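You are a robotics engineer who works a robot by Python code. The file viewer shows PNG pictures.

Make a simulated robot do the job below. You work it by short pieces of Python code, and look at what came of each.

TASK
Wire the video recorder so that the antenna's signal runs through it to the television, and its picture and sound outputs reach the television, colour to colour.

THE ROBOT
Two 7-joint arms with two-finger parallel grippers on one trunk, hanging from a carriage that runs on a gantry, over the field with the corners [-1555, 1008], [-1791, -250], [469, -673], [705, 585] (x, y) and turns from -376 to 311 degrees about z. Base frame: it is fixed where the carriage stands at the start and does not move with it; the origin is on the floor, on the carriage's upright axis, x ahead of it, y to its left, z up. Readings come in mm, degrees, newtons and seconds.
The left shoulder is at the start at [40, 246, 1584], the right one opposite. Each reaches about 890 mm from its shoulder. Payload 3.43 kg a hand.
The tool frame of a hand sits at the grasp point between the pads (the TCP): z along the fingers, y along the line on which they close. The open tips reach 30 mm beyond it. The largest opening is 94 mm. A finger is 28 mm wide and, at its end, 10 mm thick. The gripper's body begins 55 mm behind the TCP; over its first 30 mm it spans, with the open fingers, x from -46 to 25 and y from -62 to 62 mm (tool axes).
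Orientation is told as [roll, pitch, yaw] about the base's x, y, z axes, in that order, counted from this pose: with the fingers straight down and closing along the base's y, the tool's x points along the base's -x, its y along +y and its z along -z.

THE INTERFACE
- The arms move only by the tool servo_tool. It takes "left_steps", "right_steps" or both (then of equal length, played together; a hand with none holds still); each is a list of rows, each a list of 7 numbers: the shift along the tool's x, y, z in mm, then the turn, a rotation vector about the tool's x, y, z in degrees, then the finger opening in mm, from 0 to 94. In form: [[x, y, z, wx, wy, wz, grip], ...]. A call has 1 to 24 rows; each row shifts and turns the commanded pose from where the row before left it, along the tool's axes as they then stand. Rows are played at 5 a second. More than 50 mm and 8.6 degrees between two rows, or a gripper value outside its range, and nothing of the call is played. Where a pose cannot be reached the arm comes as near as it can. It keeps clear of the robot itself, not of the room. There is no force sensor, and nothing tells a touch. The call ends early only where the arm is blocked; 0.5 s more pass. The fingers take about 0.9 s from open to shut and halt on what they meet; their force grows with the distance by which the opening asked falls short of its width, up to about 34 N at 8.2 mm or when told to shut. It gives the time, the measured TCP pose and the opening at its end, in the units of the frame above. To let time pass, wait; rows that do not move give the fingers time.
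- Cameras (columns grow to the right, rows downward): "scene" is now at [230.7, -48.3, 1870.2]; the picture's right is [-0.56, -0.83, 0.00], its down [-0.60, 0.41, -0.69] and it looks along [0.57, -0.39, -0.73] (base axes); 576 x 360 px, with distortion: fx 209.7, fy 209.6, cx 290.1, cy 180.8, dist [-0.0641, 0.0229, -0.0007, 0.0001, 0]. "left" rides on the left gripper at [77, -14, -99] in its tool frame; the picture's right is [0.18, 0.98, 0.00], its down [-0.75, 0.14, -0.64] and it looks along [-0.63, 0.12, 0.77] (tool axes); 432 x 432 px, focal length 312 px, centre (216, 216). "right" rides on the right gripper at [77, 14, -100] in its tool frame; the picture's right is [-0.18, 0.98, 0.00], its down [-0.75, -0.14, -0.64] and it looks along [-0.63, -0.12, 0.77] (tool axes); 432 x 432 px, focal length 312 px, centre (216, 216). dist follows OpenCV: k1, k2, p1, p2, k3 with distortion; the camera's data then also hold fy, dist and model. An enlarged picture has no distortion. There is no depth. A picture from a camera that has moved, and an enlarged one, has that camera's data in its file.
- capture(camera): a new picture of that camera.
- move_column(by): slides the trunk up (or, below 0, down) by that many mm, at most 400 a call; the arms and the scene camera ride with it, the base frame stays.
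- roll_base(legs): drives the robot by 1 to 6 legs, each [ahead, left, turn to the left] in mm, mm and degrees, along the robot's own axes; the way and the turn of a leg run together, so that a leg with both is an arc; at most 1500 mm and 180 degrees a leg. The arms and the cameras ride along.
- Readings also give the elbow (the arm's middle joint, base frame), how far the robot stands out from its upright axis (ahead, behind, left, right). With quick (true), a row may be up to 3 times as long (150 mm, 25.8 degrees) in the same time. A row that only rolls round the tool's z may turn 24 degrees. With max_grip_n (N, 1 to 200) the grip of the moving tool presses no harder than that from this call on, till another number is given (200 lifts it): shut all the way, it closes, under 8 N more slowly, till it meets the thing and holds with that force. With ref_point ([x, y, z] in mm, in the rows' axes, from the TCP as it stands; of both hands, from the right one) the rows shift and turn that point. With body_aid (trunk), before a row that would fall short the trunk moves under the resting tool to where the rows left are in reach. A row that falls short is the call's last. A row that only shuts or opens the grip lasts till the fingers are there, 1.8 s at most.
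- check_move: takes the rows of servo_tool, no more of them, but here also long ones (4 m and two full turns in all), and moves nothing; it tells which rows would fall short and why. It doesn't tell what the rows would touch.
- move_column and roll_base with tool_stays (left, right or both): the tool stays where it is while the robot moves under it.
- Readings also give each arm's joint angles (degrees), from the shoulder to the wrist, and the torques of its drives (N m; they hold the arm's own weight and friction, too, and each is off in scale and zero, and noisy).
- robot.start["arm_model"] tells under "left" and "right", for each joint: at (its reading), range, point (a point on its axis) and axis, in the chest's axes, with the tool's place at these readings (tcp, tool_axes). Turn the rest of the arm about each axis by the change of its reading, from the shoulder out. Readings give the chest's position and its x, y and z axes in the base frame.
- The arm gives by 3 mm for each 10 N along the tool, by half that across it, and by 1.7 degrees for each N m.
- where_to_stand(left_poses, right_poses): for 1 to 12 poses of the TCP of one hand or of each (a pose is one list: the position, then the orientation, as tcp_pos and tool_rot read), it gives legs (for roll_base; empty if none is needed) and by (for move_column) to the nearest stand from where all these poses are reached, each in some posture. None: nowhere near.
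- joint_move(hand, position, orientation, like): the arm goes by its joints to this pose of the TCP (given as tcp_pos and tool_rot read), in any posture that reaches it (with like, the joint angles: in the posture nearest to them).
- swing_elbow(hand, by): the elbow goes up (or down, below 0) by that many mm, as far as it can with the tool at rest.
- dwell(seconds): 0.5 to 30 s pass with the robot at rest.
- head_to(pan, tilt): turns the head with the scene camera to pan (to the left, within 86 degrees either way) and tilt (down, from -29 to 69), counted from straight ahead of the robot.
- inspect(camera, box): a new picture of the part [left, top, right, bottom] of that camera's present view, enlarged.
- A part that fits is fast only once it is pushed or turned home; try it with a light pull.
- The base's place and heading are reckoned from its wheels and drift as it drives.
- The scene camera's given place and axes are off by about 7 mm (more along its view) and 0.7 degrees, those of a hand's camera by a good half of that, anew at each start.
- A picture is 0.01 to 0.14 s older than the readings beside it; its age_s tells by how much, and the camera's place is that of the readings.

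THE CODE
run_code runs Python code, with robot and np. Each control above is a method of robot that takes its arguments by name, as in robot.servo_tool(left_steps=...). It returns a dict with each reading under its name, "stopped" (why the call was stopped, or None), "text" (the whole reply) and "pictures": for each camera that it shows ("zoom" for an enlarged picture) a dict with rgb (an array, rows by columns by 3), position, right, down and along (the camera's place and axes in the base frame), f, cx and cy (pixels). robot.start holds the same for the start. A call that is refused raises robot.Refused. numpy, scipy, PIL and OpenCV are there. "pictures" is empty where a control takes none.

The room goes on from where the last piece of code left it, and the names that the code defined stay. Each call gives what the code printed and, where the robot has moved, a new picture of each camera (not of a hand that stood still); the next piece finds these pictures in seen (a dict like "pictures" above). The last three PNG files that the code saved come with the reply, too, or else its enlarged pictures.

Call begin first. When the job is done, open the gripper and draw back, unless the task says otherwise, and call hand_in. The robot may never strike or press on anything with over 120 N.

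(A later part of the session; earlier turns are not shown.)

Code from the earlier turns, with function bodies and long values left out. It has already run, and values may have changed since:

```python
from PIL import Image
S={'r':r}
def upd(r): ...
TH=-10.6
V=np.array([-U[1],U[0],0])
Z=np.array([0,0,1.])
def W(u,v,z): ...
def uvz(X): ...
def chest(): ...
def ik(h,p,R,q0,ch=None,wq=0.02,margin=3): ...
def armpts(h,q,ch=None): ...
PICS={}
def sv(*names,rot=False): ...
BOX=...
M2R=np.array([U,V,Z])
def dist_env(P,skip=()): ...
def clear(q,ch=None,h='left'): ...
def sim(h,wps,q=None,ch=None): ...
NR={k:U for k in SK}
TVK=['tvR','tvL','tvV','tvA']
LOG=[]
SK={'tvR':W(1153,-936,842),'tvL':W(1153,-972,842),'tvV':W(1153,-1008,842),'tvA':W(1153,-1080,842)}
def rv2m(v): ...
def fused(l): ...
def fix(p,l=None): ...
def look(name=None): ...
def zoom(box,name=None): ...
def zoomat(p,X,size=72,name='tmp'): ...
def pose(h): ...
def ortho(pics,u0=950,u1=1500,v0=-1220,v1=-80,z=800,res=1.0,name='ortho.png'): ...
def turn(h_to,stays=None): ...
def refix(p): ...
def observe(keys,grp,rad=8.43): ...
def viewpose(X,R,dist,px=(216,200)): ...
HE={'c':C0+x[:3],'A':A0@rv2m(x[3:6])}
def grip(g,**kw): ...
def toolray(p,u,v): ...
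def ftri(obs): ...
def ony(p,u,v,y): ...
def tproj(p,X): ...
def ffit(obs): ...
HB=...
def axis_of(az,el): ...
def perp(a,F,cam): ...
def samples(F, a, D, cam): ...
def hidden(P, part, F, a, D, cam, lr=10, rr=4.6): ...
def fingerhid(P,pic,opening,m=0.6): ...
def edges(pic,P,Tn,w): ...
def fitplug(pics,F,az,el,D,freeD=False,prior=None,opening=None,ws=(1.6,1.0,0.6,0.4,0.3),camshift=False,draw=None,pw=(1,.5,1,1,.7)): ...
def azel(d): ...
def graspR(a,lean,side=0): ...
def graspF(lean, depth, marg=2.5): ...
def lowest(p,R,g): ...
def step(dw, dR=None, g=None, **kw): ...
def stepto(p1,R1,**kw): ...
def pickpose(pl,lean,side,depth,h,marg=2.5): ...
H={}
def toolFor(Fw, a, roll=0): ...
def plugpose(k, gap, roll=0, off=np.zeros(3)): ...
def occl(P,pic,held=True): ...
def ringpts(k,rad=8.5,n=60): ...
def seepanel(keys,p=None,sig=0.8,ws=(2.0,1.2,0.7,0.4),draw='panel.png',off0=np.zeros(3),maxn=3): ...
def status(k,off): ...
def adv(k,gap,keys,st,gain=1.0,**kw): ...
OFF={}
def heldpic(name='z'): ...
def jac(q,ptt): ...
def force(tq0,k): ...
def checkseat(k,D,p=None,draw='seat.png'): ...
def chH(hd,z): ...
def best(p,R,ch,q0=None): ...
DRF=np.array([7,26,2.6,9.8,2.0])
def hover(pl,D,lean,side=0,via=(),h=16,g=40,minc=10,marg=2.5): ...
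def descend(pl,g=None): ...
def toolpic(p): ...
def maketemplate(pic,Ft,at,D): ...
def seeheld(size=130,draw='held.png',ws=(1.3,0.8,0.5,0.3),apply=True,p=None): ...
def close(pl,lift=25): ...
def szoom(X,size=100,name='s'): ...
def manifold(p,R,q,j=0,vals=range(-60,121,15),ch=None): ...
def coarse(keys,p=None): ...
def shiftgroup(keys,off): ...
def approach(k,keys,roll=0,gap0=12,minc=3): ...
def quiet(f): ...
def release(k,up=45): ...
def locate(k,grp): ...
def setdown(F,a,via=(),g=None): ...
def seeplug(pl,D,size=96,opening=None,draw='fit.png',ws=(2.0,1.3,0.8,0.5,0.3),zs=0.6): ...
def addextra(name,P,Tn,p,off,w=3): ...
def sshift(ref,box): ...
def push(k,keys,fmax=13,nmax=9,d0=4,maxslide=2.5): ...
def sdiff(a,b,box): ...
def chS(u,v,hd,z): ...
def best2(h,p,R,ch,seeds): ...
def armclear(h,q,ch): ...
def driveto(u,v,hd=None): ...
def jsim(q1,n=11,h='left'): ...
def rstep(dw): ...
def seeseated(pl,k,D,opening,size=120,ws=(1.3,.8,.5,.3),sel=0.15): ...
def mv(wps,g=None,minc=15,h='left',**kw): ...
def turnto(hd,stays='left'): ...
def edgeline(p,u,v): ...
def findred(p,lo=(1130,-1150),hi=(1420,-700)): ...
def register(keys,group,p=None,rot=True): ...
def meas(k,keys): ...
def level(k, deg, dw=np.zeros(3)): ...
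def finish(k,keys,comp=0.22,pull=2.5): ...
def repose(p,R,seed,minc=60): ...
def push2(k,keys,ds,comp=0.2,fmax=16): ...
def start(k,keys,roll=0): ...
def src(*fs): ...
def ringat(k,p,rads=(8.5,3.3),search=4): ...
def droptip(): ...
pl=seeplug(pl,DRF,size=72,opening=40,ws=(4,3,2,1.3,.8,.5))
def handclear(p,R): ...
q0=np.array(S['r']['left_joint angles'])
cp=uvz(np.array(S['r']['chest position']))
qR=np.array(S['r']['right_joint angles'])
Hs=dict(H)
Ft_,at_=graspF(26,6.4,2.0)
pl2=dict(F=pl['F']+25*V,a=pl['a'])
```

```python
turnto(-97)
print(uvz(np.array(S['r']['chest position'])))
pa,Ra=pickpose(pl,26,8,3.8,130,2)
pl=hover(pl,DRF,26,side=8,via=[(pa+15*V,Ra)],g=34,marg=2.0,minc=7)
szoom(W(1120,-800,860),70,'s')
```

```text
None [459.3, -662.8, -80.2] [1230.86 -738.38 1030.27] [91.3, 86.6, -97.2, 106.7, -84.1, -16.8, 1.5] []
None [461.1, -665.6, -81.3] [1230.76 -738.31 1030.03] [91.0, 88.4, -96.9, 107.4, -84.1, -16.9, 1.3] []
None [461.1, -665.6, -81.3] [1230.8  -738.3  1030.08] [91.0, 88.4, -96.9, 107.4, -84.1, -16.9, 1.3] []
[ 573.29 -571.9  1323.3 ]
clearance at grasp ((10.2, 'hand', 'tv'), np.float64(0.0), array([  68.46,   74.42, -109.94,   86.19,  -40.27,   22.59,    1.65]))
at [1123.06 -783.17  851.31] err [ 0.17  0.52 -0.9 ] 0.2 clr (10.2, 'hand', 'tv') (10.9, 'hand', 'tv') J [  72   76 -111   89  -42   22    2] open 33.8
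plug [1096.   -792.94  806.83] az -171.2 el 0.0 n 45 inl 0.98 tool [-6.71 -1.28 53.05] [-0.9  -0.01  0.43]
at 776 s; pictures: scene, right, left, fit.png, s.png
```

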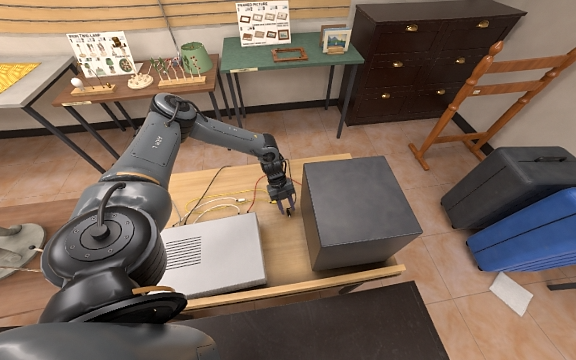

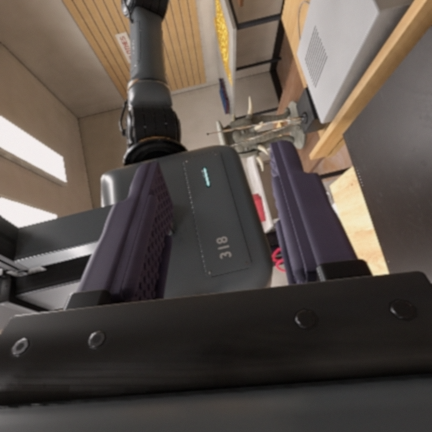

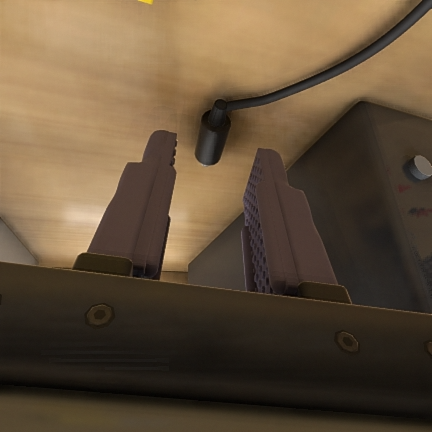

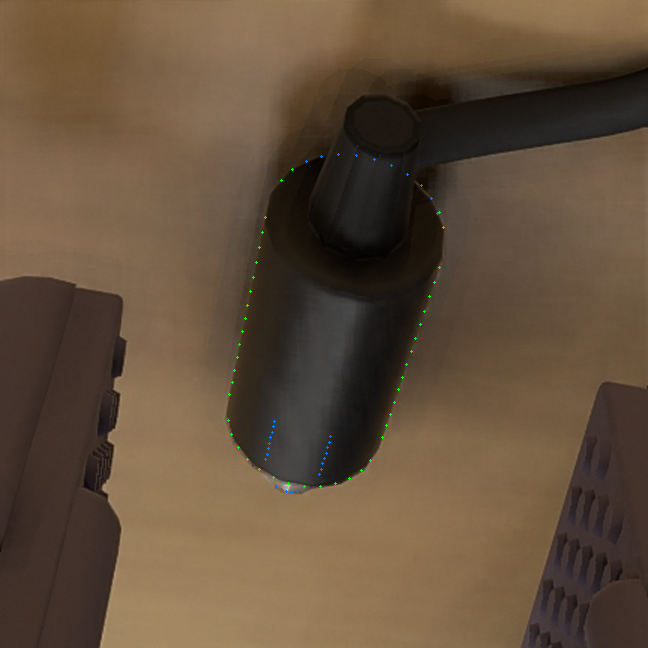

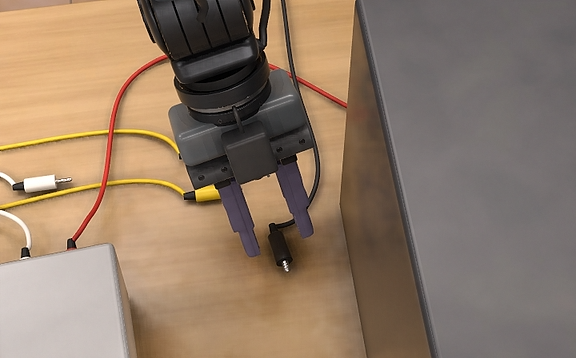

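```python
print(S['r']['text']);print(TH);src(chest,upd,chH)
print(np.degrees(np.arctan2(*uvz(chest()[1][:,0])[[1,0]])))
```

```text
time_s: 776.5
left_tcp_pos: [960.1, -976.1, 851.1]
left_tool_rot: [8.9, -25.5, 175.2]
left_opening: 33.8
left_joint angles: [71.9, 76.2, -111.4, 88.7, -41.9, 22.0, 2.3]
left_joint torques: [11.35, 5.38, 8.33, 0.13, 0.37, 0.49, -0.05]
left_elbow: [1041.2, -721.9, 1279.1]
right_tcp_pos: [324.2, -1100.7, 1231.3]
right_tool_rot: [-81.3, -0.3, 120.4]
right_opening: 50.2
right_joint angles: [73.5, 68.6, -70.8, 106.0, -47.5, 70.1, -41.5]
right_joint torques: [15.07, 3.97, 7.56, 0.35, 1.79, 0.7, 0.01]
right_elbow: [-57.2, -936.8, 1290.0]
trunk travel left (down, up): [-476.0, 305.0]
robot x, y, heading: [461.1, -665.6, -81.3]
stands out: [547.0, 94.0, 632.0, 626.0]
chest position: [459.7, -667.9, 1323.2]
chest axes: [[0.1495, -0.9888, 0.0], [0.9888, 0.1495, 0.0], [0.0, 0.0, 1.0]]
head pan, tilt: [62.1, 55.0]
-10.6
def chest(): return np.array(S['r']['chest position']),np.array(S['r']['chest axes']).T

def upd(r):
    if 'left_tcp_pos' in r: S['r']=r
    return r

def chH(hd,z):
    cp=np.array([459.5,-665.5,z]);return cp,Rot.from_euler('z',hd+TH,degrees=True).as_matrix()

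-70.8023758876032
at 776 s; pictures: none, as the robot has not moved
```

```python
pl=descend(pl,g=22)
if pl['inl']>0.7 and abs(pl['Ft'][1])<1.5:
    close(pl,lift=4)
look('a');sv('a')
```

```text
step [ -1.07  -1.52 -11.52] [ 0.02  0.19 -0.89]
plug [1095.67 -792.8   806.78] az -170.7 el 0.0 n 45 inl 0.91 tool [-10.15  -0.86  41.82] [-0.9   0.01  0.44]
step [-0.05  0.68 -3.74] [-0.17 -0.31  0.56]
plug [1095.51 -792.22  806.83] az -170.6 el 0.0 n 45 inl 0.89 tool [-11.66   0.49  39.09] [-0.9   0.    0.44]
step [ 0.22 -0.44 -0.64] [-0.04  0.08  0.19]
plug [1094.86 -792.93  807.25] az -170.6 el 0.1 n 45 inl 0.91 tool [-12.31  -0.29  38.51] [-0.9   0.    0.44]
want (array([-12.06,   0.  ,  38.53]), array([-0.9 ,  0.  ,  0.44]))
opening 12.0
  held shift [-0.09  0.75  0.16  0.14  0.35] tip [-21.19   0.67  43.01] n 32 inl 0.84 open 12.0
  held shift [-0.12  0.77  0.16  0.04  0.24] tip [-21.24   0.64  42.97] n 32 inl 0.84 open 12.1
at 785 s; pictures: scene, left, fit.png, held.png, a.png
```

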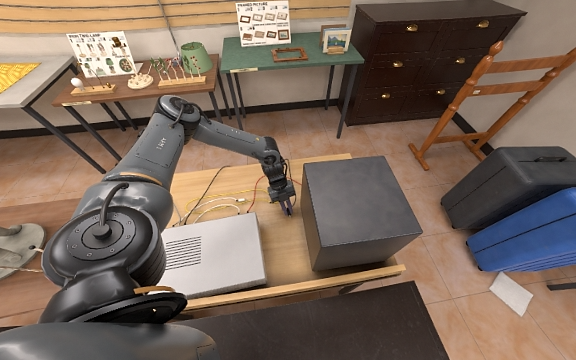

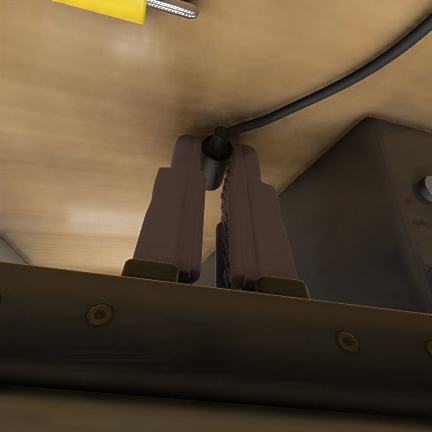

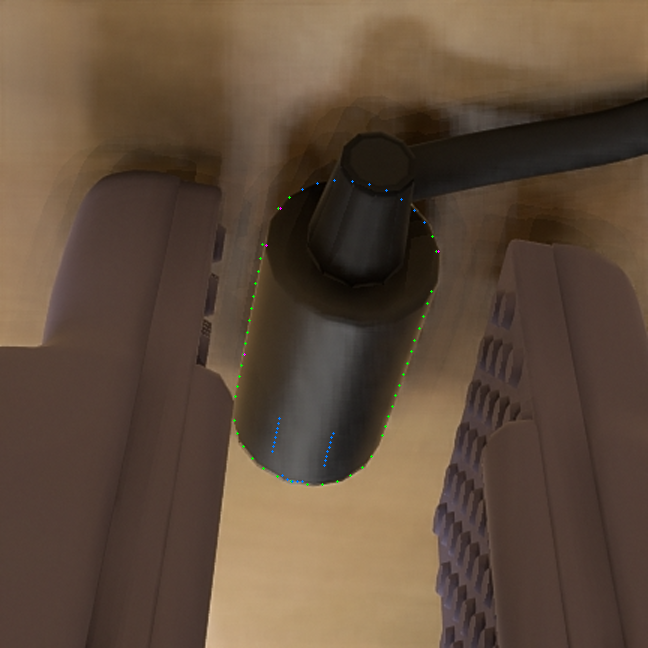

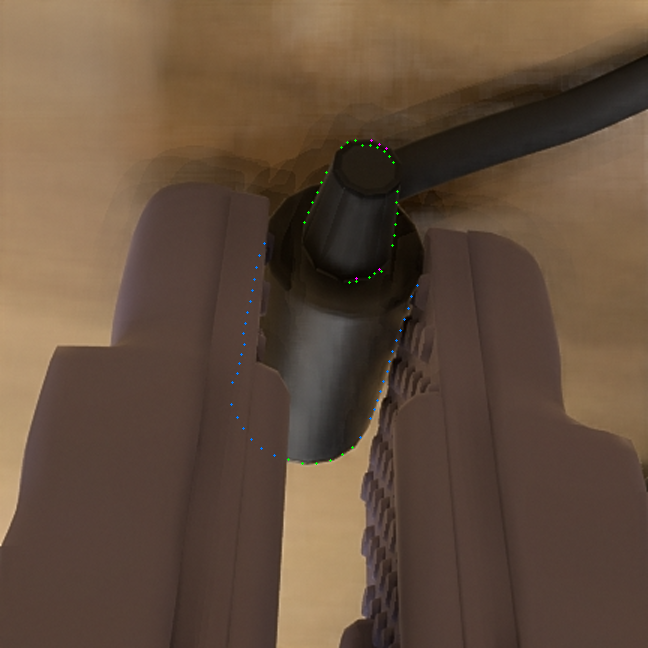

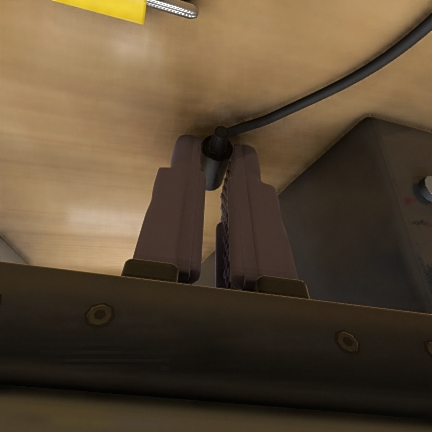

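```python
a2=axis_of(-170.6,0);F2=W(1097,-771,807.4)
p1,R1=toolFor(F2,a2,0)
r=mv([(p1+4*Z,R1)],step=8,ang=3,minc=5)
look();stepto(p1+0.2*Z,R1);grip(20);H['D']=None
pl=dict(F=F2,a=a2);meta=dict(lean=26,side=0,depth=6.3,Dn=np.array(DRF,float),marg=2.0)
pp=lambda pl,h:pickpose(pl,meta['lean'],meta['side'],meta['depth'],h,meta['marg'])
for i in range(3):
    pl=seeplug(pl,DRF,size=120,opening=20,ws=(3,2,1.3,.8,.5,.3));p1,R1=pp(pl,0);p,R=fused(LOG[-1])
    if i>0 and abs((p1-p)[2])<0.5 and np.linalg.norm(p1-p)<1.2: break
    if i<2: stepto(p1,R1)
pl.update(meta);print('want',graspF(26,6.3,2.0))
```

```text
at [1125.61 -765.22  840.62] err [ 0.97  0.89 -0.17] 0.4 clr (18.7, 'hand', 'tv') (19.7, 'hand', 'tv') J [  72   73 -112   84  -49   25    2] open 12.1
step [-0.88 -0.83 -3.76] [ 0.18 -0.24 -0.34]
plug [1098.46 -770.43  807.32] az -171.0 el -0.0 n 17 inl 0.71 tool [-10.73  -1.85  38.07] [-0.9   0.    0.43]
step [ 1.26  2.19 -2.87] [-0.03  0.35  0.21]
plug [1099.35 -772.66  807.25] az -170.6 el -0.1 n 29 inl 0.86 tool [-13.23   3.76  36.71] [-0.9   0.01  0.44]
step [ 0.22 -3.63 -0.28] [ 0.22 -0.21  0.52]
plug [1097.33 -774.1   806.57] az -170.9 el 0.2 n 45 inl 0.87 tool [-14.4    0.55  38.26] [-0.9  -0.    0.44]
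want (array([-13.18,   0.  ,  36.25]), array([-0.9 ,  0.  ,  0.44]))
at 791 s; pictures: scene, left, fit.png
```

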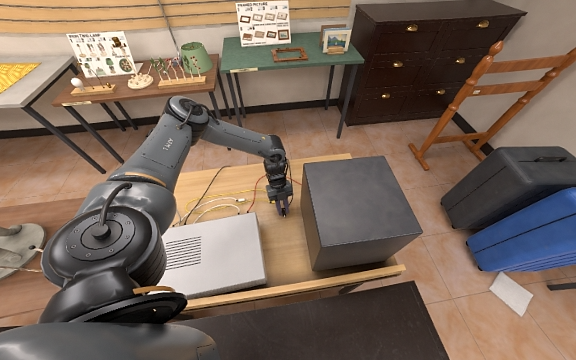

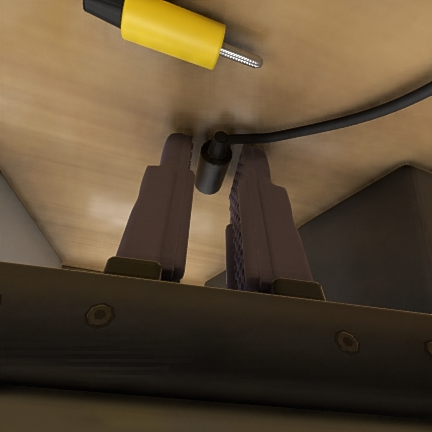

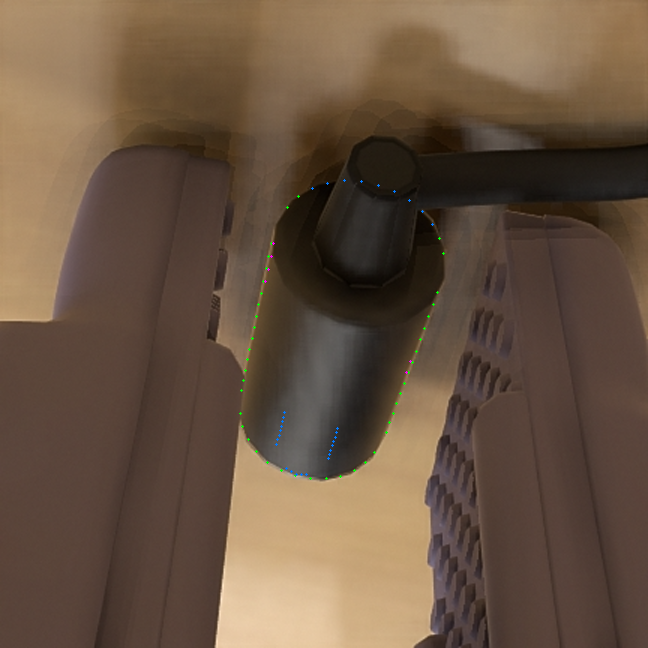

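```python
stepto(*pp(pl,0))
pl=seeplug(pl,DRF,size=120,opening=20);pl.update(meta)
p,R=fused(LOG[-1]);print('lowest',lowest(p,R,20))
if pl['inl']>0.7 and abs(pl['Ft'][1])<1.5 and np.linalg.norm(pl['Ft']-graspF(26,6.3,2.0)[0])<2.0:
    close(pl,lift=20)
```

```text
step [-1.91 -0.82 -1.24] [-0.25 -0.06 -0.14]
plug [1097.71 -773.25  806.6 ] az -171.0 el 0.2 n 42 inl 0.62 tool [-13.28  -0.03  35.98] [-0.9  -0.01  0.43]
lowest -0.19825865373877605
at 792 s; pictures: scene, fit.png
```

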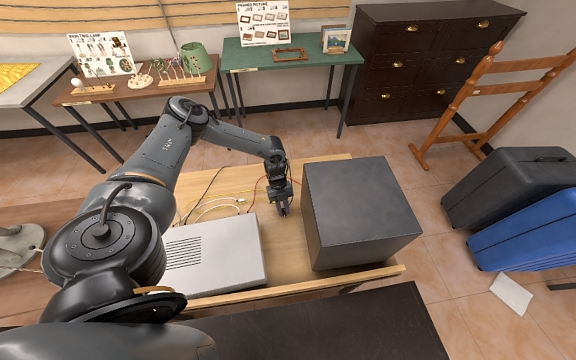

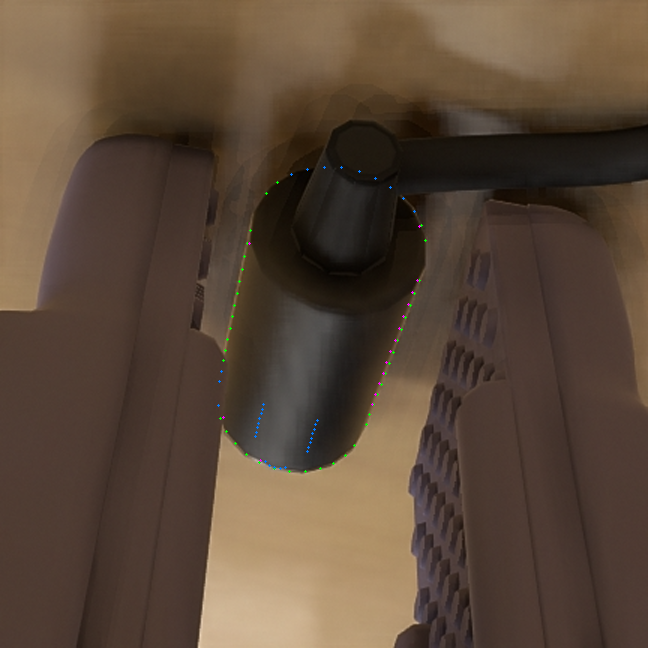

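```python
close(pl,lift=20)
wps=[toolFor(W(1130,-775,880),axis_of(-172,0)),toolFor(W(1215,-800,890),axis_of(-178,0)),toolFor(W(1225,-860,890),axis_of(-180,0),5)]
print(sim('left',wps))
r=mv(wps,step=14,ang=4)
szoom(W(1250,-800,820),120,'s')
```

```text
opening 12.8
  held shift [ 0.39  0.58  0.13 -0.56  0.65] tip [-21.86   0.82  40.07] n 36 inl 0.92 open 12.8
  held shift [ 0.3   0.6   0.32 -0.77  0.53] tip [-21.99   0.78  40.16] n 36 inl 0.81 open 12.8
((20.7, 'hand', 'tv'), np.float64(0.0), array([  83.58,   49.44, -126.93,   39.08,  -63.79,   52.69,  -25.32]))
at [1252.51 -856.88  917.69] err [0.58 0.08 0.5 ] 0.2 clr (20.7, 'hand', 'tv') (87.7, 'hand', 'tv') J [  82   48 -124   36  -67   53  -29] open 12.8
at 800 s; pictures: scene, left, held.png, s.png
```

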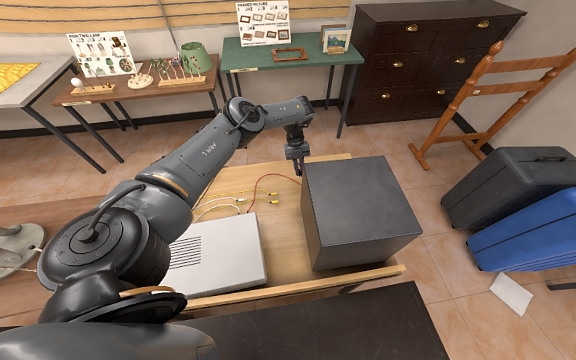

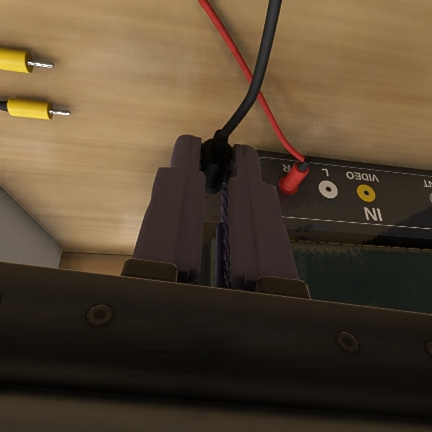

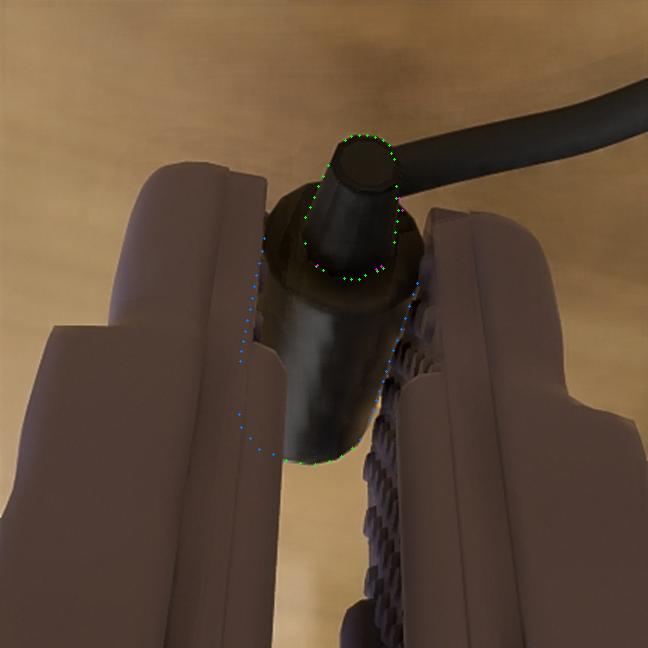

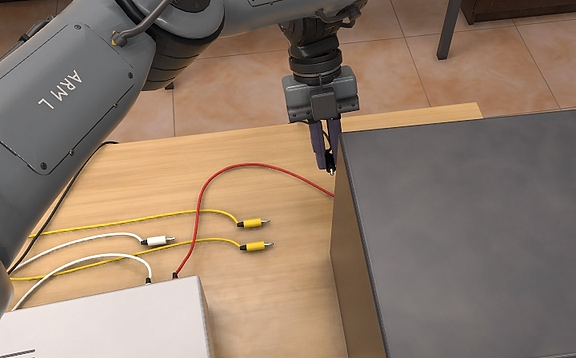

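```python
turnto(-86)
r=mv([toolFor(W(1215,-950,890),axis_of(-180,0),10)],step=14,ang=4)
if r:
    turnto(-97)
    r=mv([toolFor(W(1205,-1040,870),axis_of(-181,0),18)],step=14,ang=4)
p=look('a');seeheld(p=p);sv('a')
print(uvz(NR['tvA']));print(np.degrees(np.arctan2(*uvz(chest()[1][:,0])[[1,0]])))
```

```text
None [457.7, -663.4, -96.2] [1254.13 -853.91  917.47] [78.3, 78.6, -112.9, 54.6, -66.7, 41.7, -27.7] []
at [1243.23 -943.8   916.36] err [ 1.3   0.81 -0.45] 0.3 clr (76.0, 'hand', 'tv') (77.3, 'hand', 'tv') J [  77   67 -111   43  -63   46  -25] open 12.8
None [460.2, -666.6, -107.9] [1242.79 -944.52  916.32] [67.3, 87.6, -105.5, 55.7, -55.0, 45.8, -20.0] []
at [ 1232.27 -1031.51   897.62] err [ 0.19 -0.12  1.81] 0.4 clr (66.0, 'hand', 'tv') (66.5, 'hand', 'tv') J [  63   76 -103   43  -44   51  -16] open 12.8
  held shift [ 0.45  0.48  0.17 -1.4  -0.2 ] tip [-21.97   0.31  39.74] n 32 inl 0.66 open 12.8
[ 1.   -0.03  0.  ]
-97.29681447741403
at 810 s; pictures: scene, right, left, held.png, a.png
```

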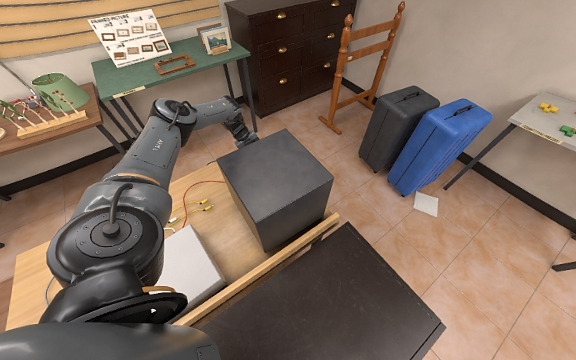

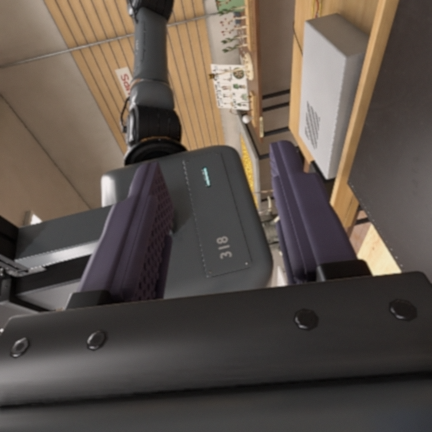

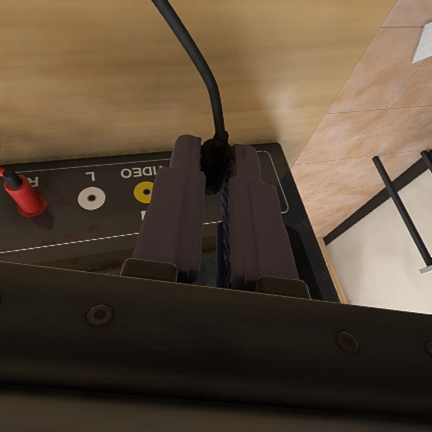

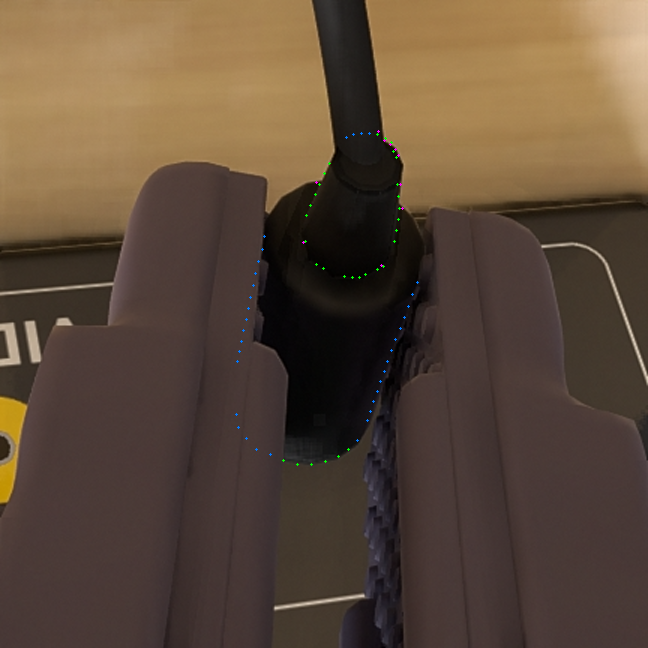

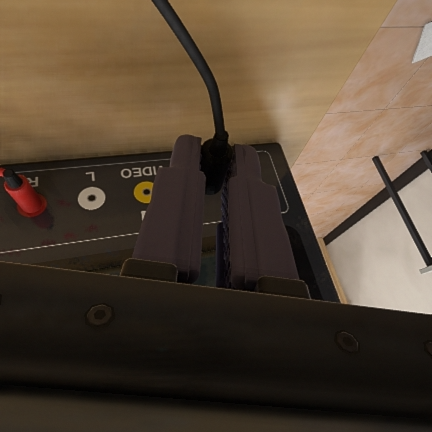

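```python
def fakepic(tp,R):
    A=R@HE['A'];return dict(tcp=(tp,R),position=tp+R@HE['c'],right=A[:,0],down=A[:,1],along=A[:,2])
for v in range(-1000,-1130,-10):
    tp,R=toolFor(W(1190,v,850),axis_of(-181,0),18);fp=fakepic(tp,R)
    print(v,[round(occl(ringpts(k,10)[0],fp).mean(),2) for k in ('tvL','tvV','tvA')],sim('left',[(tp,R)])[:2])
```

```text
-1000 [np.float64(1.0), np.float64(0.82), np.float64(0.0)] ((50.1, 'hand', 'tv'), np.float64(0.0))
-1010 [np.float64(0.55), np.float64(0.72), np.float64(0.13)] ((50.1, 'hand', 'tv'), np.float64(0.0))
-1020 [np.float64(0.23), np.float64(1.0), np.float64(0.47)] ((50.1, 'hand', 'tv'), np.float64(0.0))
-1030 [np.float64(0.0), np.float64(1.0), np.float64(1.0)] ((50.1, 'hand', 'tv'), np.float64(0.0))
-1040 [np.float64(0.0), np.float64(0.77), np.float64(1.0)] ((50.1, 'hand', 'tv'), np.float64(0.0))
-1050 [np.float64(0.0), np.float64(0.45), np.float64(1.0)] ((50.1, 'hand', 'tv'), np.float64(0.0))
-1060 [np.float64(0.0), np.float64(0.0), np.float64(0.85)] ((50.1, 'hand', 'tv'), np.float64(0.0))
-1070 [np.float64(0.0), np.float64(0.0), np.float64(0.78)] ((50.1, 'hand', 'tv'), np.float64(0.0))
-1080 [np.float64(0.35), np.float64(0.0), np.float64(0.67)] ((50.1, 'hand', 'tv'), np.float64(0.0))
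-1090 [np.float64(0.67), np.float64(0.0), np.float64(1.0)] ((50.1, 'hand', 'tv'), np.float64(0.0))
-1100 [np.float64(1.0), np.float64(0.0), np.float64(1.0)] ((50.1, 'hand', 'tv'), np.float64(0.0))
-1110 [np.float64(1.0), np.float64(0.0), np.float64(1.0)] ((44.8, 'fore', 'tv'), np.float64(0.0))
-1120 [np.float64(1.0), np.float64(0.47), np.float64(0.55)] ((36.4, 'fore', 'tv'), np.float64(0.0))
at 810 s; pictures: none, as the robot has not moved
```

```python
r=mv([toolFor(W(1190,-1004,852),axis_of(-181,0),18)],step=12,ang=4)
p=look('a');sv('a')
XA=ringat('tvA',p,search=7);Image.fromarray(PICS['z']['rgb']).save('zA.png')
o1=seepanel(['tvL','tvV'],p=p,sig=3,ws=(4,2.5,1.2,.7,.4),off0=XA[0]-SK['tvA'])
```

```text
at [1215.68 -995.99  875.37] err [-0.91 -0.6  -2.46] 0.3 clr (50.1, 'hand', 'tv') (50.6, 'hand', 'tv') J [ 52  84 -97  58 -33  46  -7] open 12.8
tvA 8.5 [ 0.35 -0.45  0.  ] r 8.67 ok 1.00 rms 0.019
tvA 3.3 [ 0.52 -0.64  0.  ] r 3.29 ok 1.00 rms 0.027
panel [('tvL', 16), ('tvV', 20)] off [1.98 0.44 0.54] inl 1.00 sd [0.17 0.03 0.09]
at 812 s; pictures: scene, left, a.png, zA.png, panel.png
```

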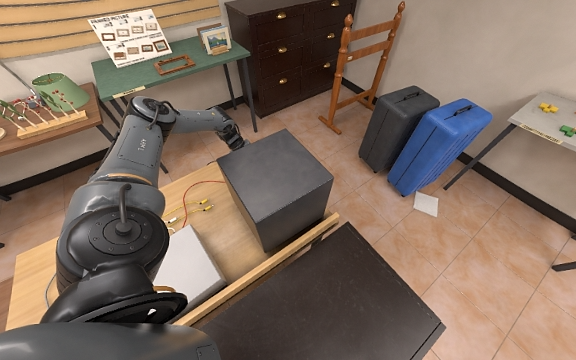

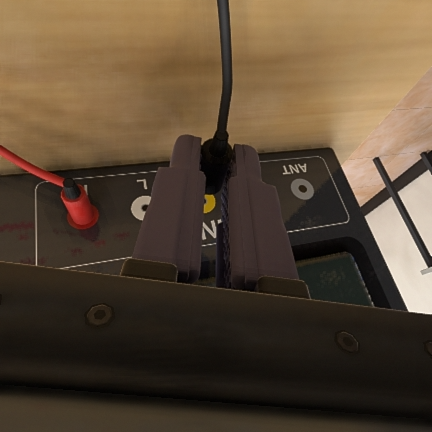

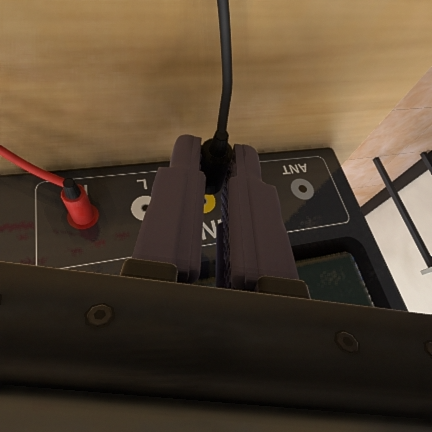

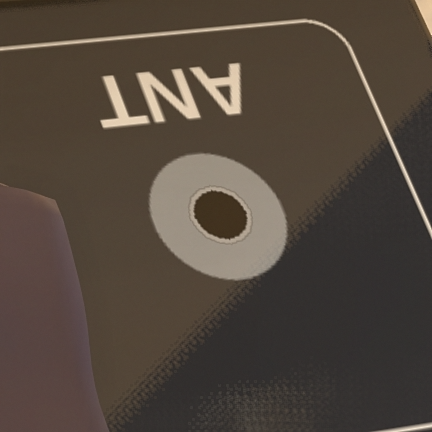

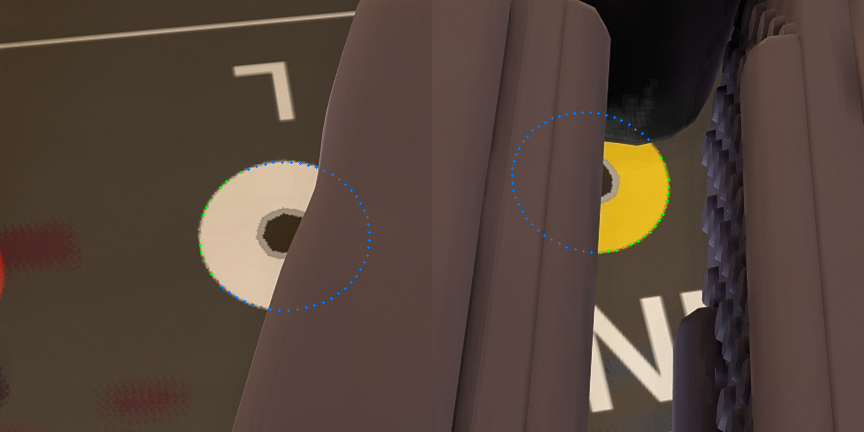

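```python
o=p['position'];d=XA[0]-o
Xz=o+d*(SK['tvA'][2]+o1[2]-o[2])/d[2];n=NR['tvA'];Xp=o+d*((SK['tvV']+o1-o)@n)/(d@n)
print(uvz(Xz-o1-SK['tvA']),uvz(Xp-o1-SK['tvA']),'spacing',np.linalg.norm(Xz-o1-SK['tvV']),np.linalg.norm(Xp-o1-SK['tvV']))
print([ (k,uvz(SK[k])) for k in TVK])
r=mv([toolFor(W(1188,-1064,848),axis_of(-181,0),20)],step=12,ang=4)
p2=look('a');sv('a')
o2=seepanel(['tvL','tvV'],p=p2,sig=3,ws=(3,2,1.2,.7,.4),off0=o1,draw=None)
o3=seepanel(['tvA'],p=p2,sig=1,ws=(3,2,1.2,.7,.4),off0=o2)
print(uvz(o3-o2))
```

```text
[-0.56 -0.21  0.  ] [0.38 0.4  0.47] spacing 73.63770198190659 73.00144711583148
[('tvR', array([1144.75, -938.75,  836.38])), ('tvL', array([1143.94, -974.86,  836.43])), ('tvV', array([ 1143.12, -1010.96,   836.47])), ('tvA', array([ 1140.72, -1084.33,   835.86]))]
at [ 1214.99 -1053.11   874.52] err [0.39 1.39 1.02] 0.4 clr (48.2, 'hand', 'tv') (49.6, 'hand', 'tv') J [ 57  74 -98  43 -38  50 -10] open 12.8
panel [('tvL', 60), ('tvV', 60)] off [1.6  0.28 0.63] inl 0.94 sd [0.12 0.05 0.06]
panel [('tvA', 10)] off [1.43 0.6  0.8 ] inl 1.00 sd [0.9  0.1  0.44]
[-0.17  0.33  0.17]
at 814 s; pictures: scene, left, a.png, panel.png
```

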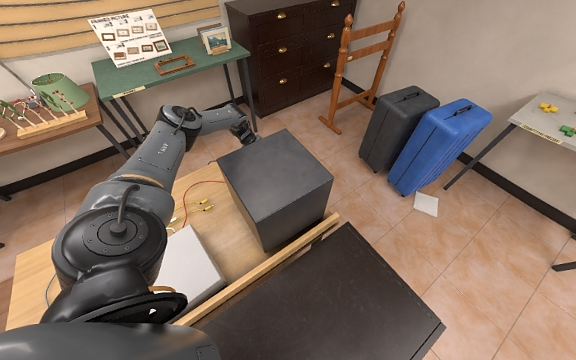

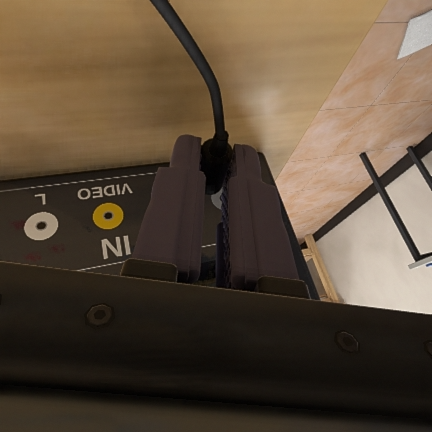

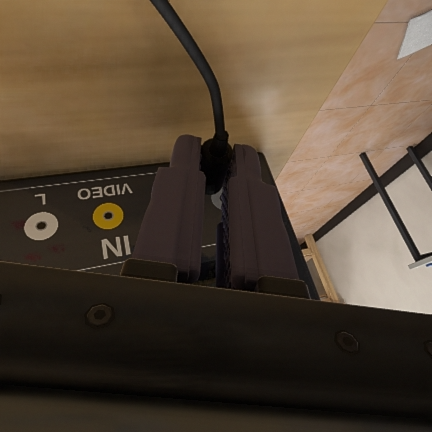

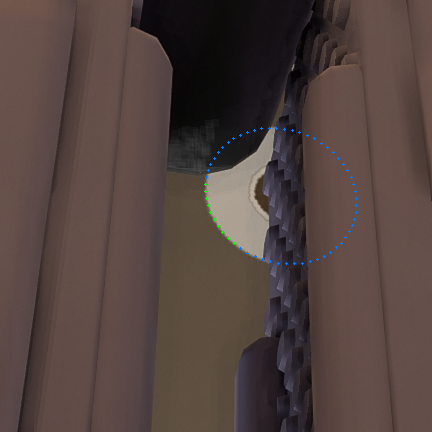

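```python
SK['tvA']=Xp-o1
for kk in TVK: SK[kk]=SK[kk]+o2;OFF[kk]=np.zeros(3)
seeheld(p=look())
k='tvA';keys=['tvA','tvV']
print(sim('left',[plugpose(k,12,20),plugpose(k,-10,20)]),handclear(*plugpose(k,-10,20)))
r=mv([plugpose(k,25,20)],step=10,ang=4)
ok=start(k,keys,20);print(ok)
look('a');sv('a')
```

```text
held shift [ 0.47  0.48  0.18 -1.47 -0.25] tip [-21.96   0.27  39.71] n 32 inl 0.66 open 12.8
((2.7, 'hand', 'tv'), np.float64(0.0), array([ 55.98,  74.03, -94.95,  51.91, -35.64,  41.44,  -6.08])) (2.7, 'tv', array([-46.,  30., -60.]))
at [ 1205.41 -1075.42   861.32] err [ 1.27 -0.04 -1.16] 0.2 clr (37.6, 'hand', 'tv') (39.3, 'hand', 'tv') J [  57   68 -100   37  -36   51  -10] open 12.8
at [ 1189.06 -1076.12   862.46] err [-2.08 -1.1  -0.02] 0.2 clr (24.6, 'hand', 'tv') (22.9, 'hand', 'tv') J [ 57  71 -97  44 -37  46  -9] open 12.8
panel [('tvA', 20), ('tvV', 60)] off [0.15 0.37 0.19] inl 1.00 sd [0.08 0.03 0.04]
  tip gap/side/up [ 9.82 -0.85 -0.65] axis side/up deg -0.0 0.0
step [-4.8   0.86  0.71] [ 0.21 -0.07 -0.03]
panel [('tvA', 10), ('tvV', 60)] off [ 0.43  0.16 -0.21] inl 0.99 sd [0.19 0.09 0.11]
  tip gap/side/up [4.6 0.6 0.3] axis side/up deg 0.0 -0.2
panel [('tvA', 10), ('tvV', 60)] off [0.8  0.32 0.24] inl 1.00 sd [0.16 0.08 0.09]
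  tip gap/side/up [2.06 0.04 0.34] axis side/up deg 0.0 -0.2
  tq [11.49, 11.95, 6.65, -3.09, 0.59, 0.55, -0.07] open 12.8
  held shift [ 0.43  0.48  0.23 -1.47 -0.21] tip [-22.     0.3   39.76] n 31 inl 0.71 open 12.8
cmd 2.1 tip [2.   0.07 0.35] tilt [ 0.  -0.2] F [-0.  -0.3 -0.4] slip [ 0.42  0.47  0.23 -1.54 -0.24] off [0.79 0.3  0.24]
True
at 820 s; pictures: scene, left, panel.png, held.png, a.png
```

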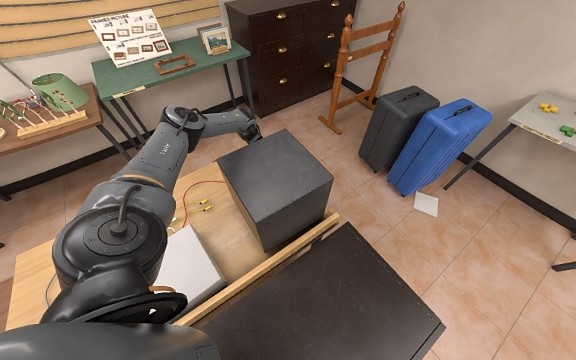

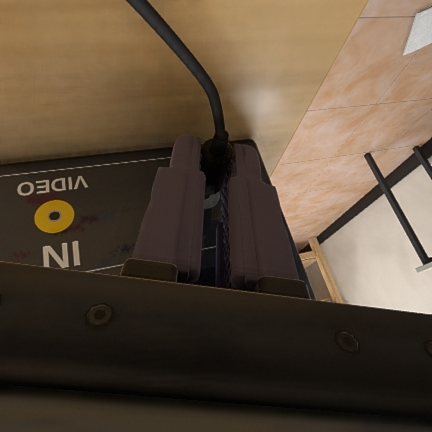

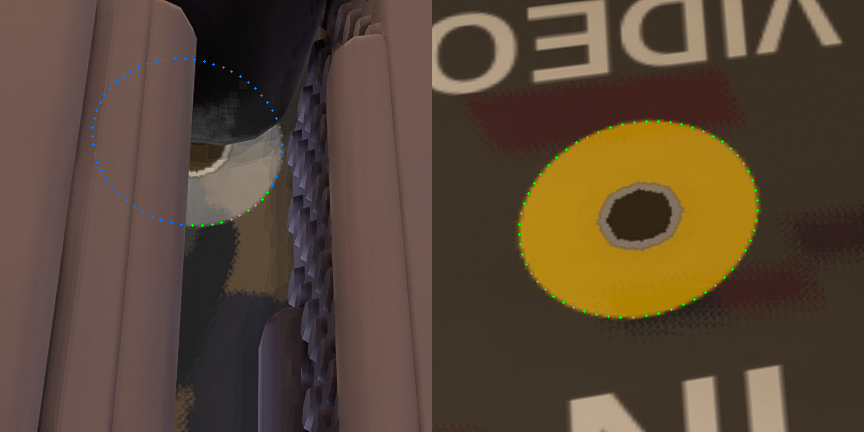

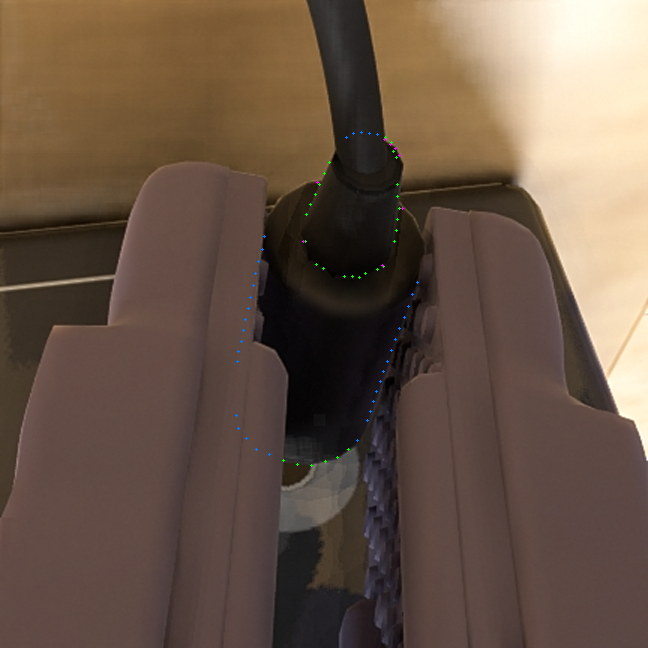

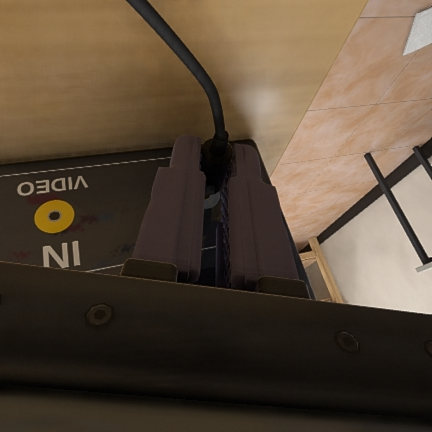

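```python
ok=push2(k,keys,[3.5,3,3,2.5,2.5],fmax=10);print(ok)
heldpic('z');sv('z')
```

```text
cmd -1.5 tip [-1.   -0.5   0.18] tilt [-0.1 -0.3] F [-0.  -0.4  0.2] slip [ 0.42  0.49  0.26 -1.38 -0.16] off [0.84 0.07 0.12]
cmd -4.5 tip [-4.33  0.06  0.24] tilt [-0.4  0. ] F [ 0.5 -0.6 -0.6] slip [ 0.48  0.53  0.24 -1.23  0.09] off [ 1.3  -0.21  0.75]
cmd -7.5 tip [-5.82 -0.59 -1.52] tilt [-1.4 -2.3] F [3.6 0.  1.2] slip [0.56 0.52 0.18 1.17 0.16] off [ 1.03 -0.11 -0.04]
cmd -10.0 tip [-6.58 -0.56 -1.66] tilt [-1.3 -0.9] F [4.4 0.4 2.4] slip [0.55 0.51 0.26 1.38 0.01] off [ 0.28 -0.76 -0.56]
cmd -12.5 tip [-7.65 -0.46 -1.35] tilt [-1.5 -0. ] F [6.4 0.9 3.2] slip [ 0.54  0.48  0.2   1.08 -0.14] off [ 0.01 -0.52 -0.13]
False
at 825 s; pictures: scene, left, panel.png, held.png, z.png
```

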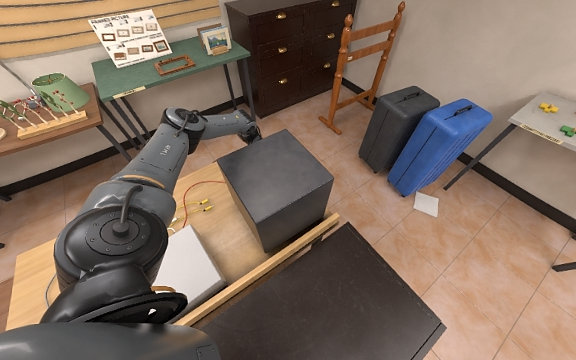

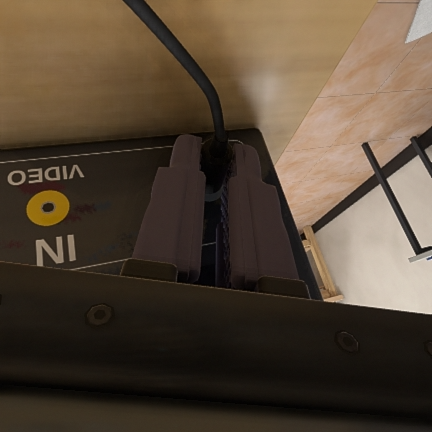

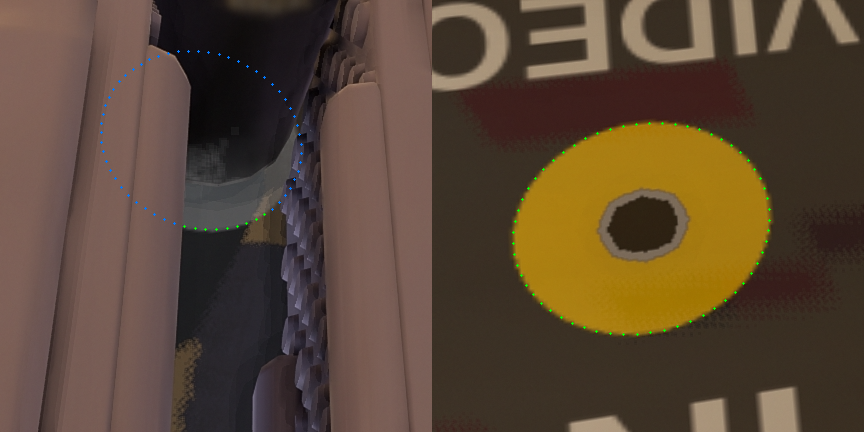

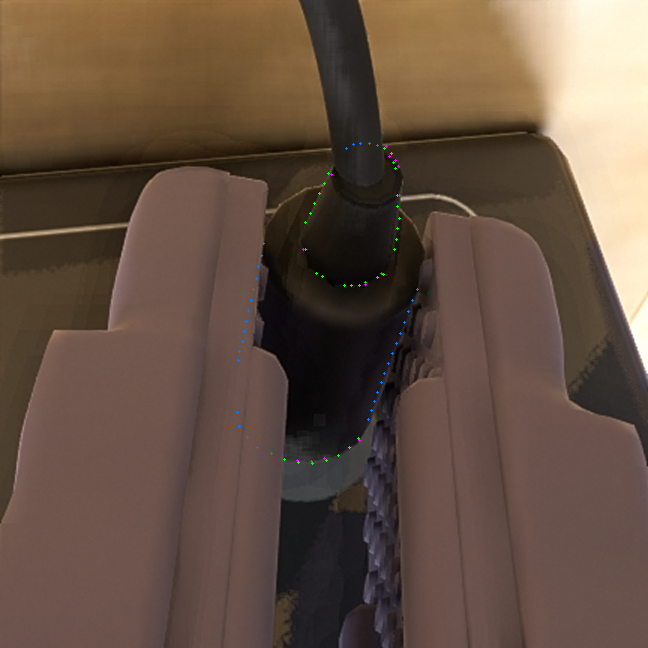

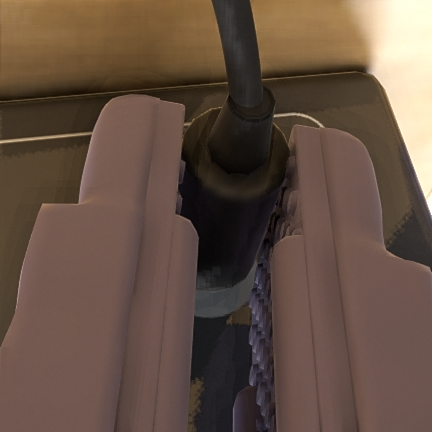

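```python
def level(k,deg,dw=np.zeros(3),yaw=None):
    # pitch the tool about the socket mouth; deg>0 raises the tip direction; yaw corrects the side tilt
    tp,R=fused(LOG[-1]);c=SK[k]+S['off']
    if yaw is None: yaw=np.clip(0.6*S['tilt'][0],-1,1) if abs(S['tilt'][0])>0.6 else 0
    dR=rv2m(deg*np.cross(-NR[k],Z)+yaw*Z);step(dR@(tp-c)+c-tp+dw,dR)
ok=push2(k,keys,[2,2.5,2.5,2.5,2,2],fmax=15);print(ok)
heldpic('z');sv('z')
```

```text
cmd -14.5 tip [-8.5  -0.39 -1.29] tilt [-0.5  0.3] F [8.6 0.9 4.8] slip [ 0.52  0.48  0.22  1.09 -0.14] off [ 0.71 -0.93  0.13]
cmd -17.0 tip [-9.36 -0.35 -1.44] tilt [-0.5  0.4] F [10.9  2.1  3.8] slip [ 0.51  0.48  0.25  1.14 -0.21] off [ 0.26  0.22 -0.01]
cmd -19.5 tip [-12.27  -0.63  -1.68] tilt [-0.7  0.2] F [8.9 0.6 2.2] slip [ 0.57  0.5   0.31  1.65 -0.06] off [ 0.21  0.03 -0.34]
cmd -22.0 tip [-12.31  -0.53  -1.57] tilt [-0.5  0.4] F [11.9  1.4  4. ] slip [ 0.59  0.48  0.27  1.58 -0.16] off [ 0.26 -0.57  0.12]
home
True
at 829 s; pictures: scene, left, panel.png, held.png, z.png
```

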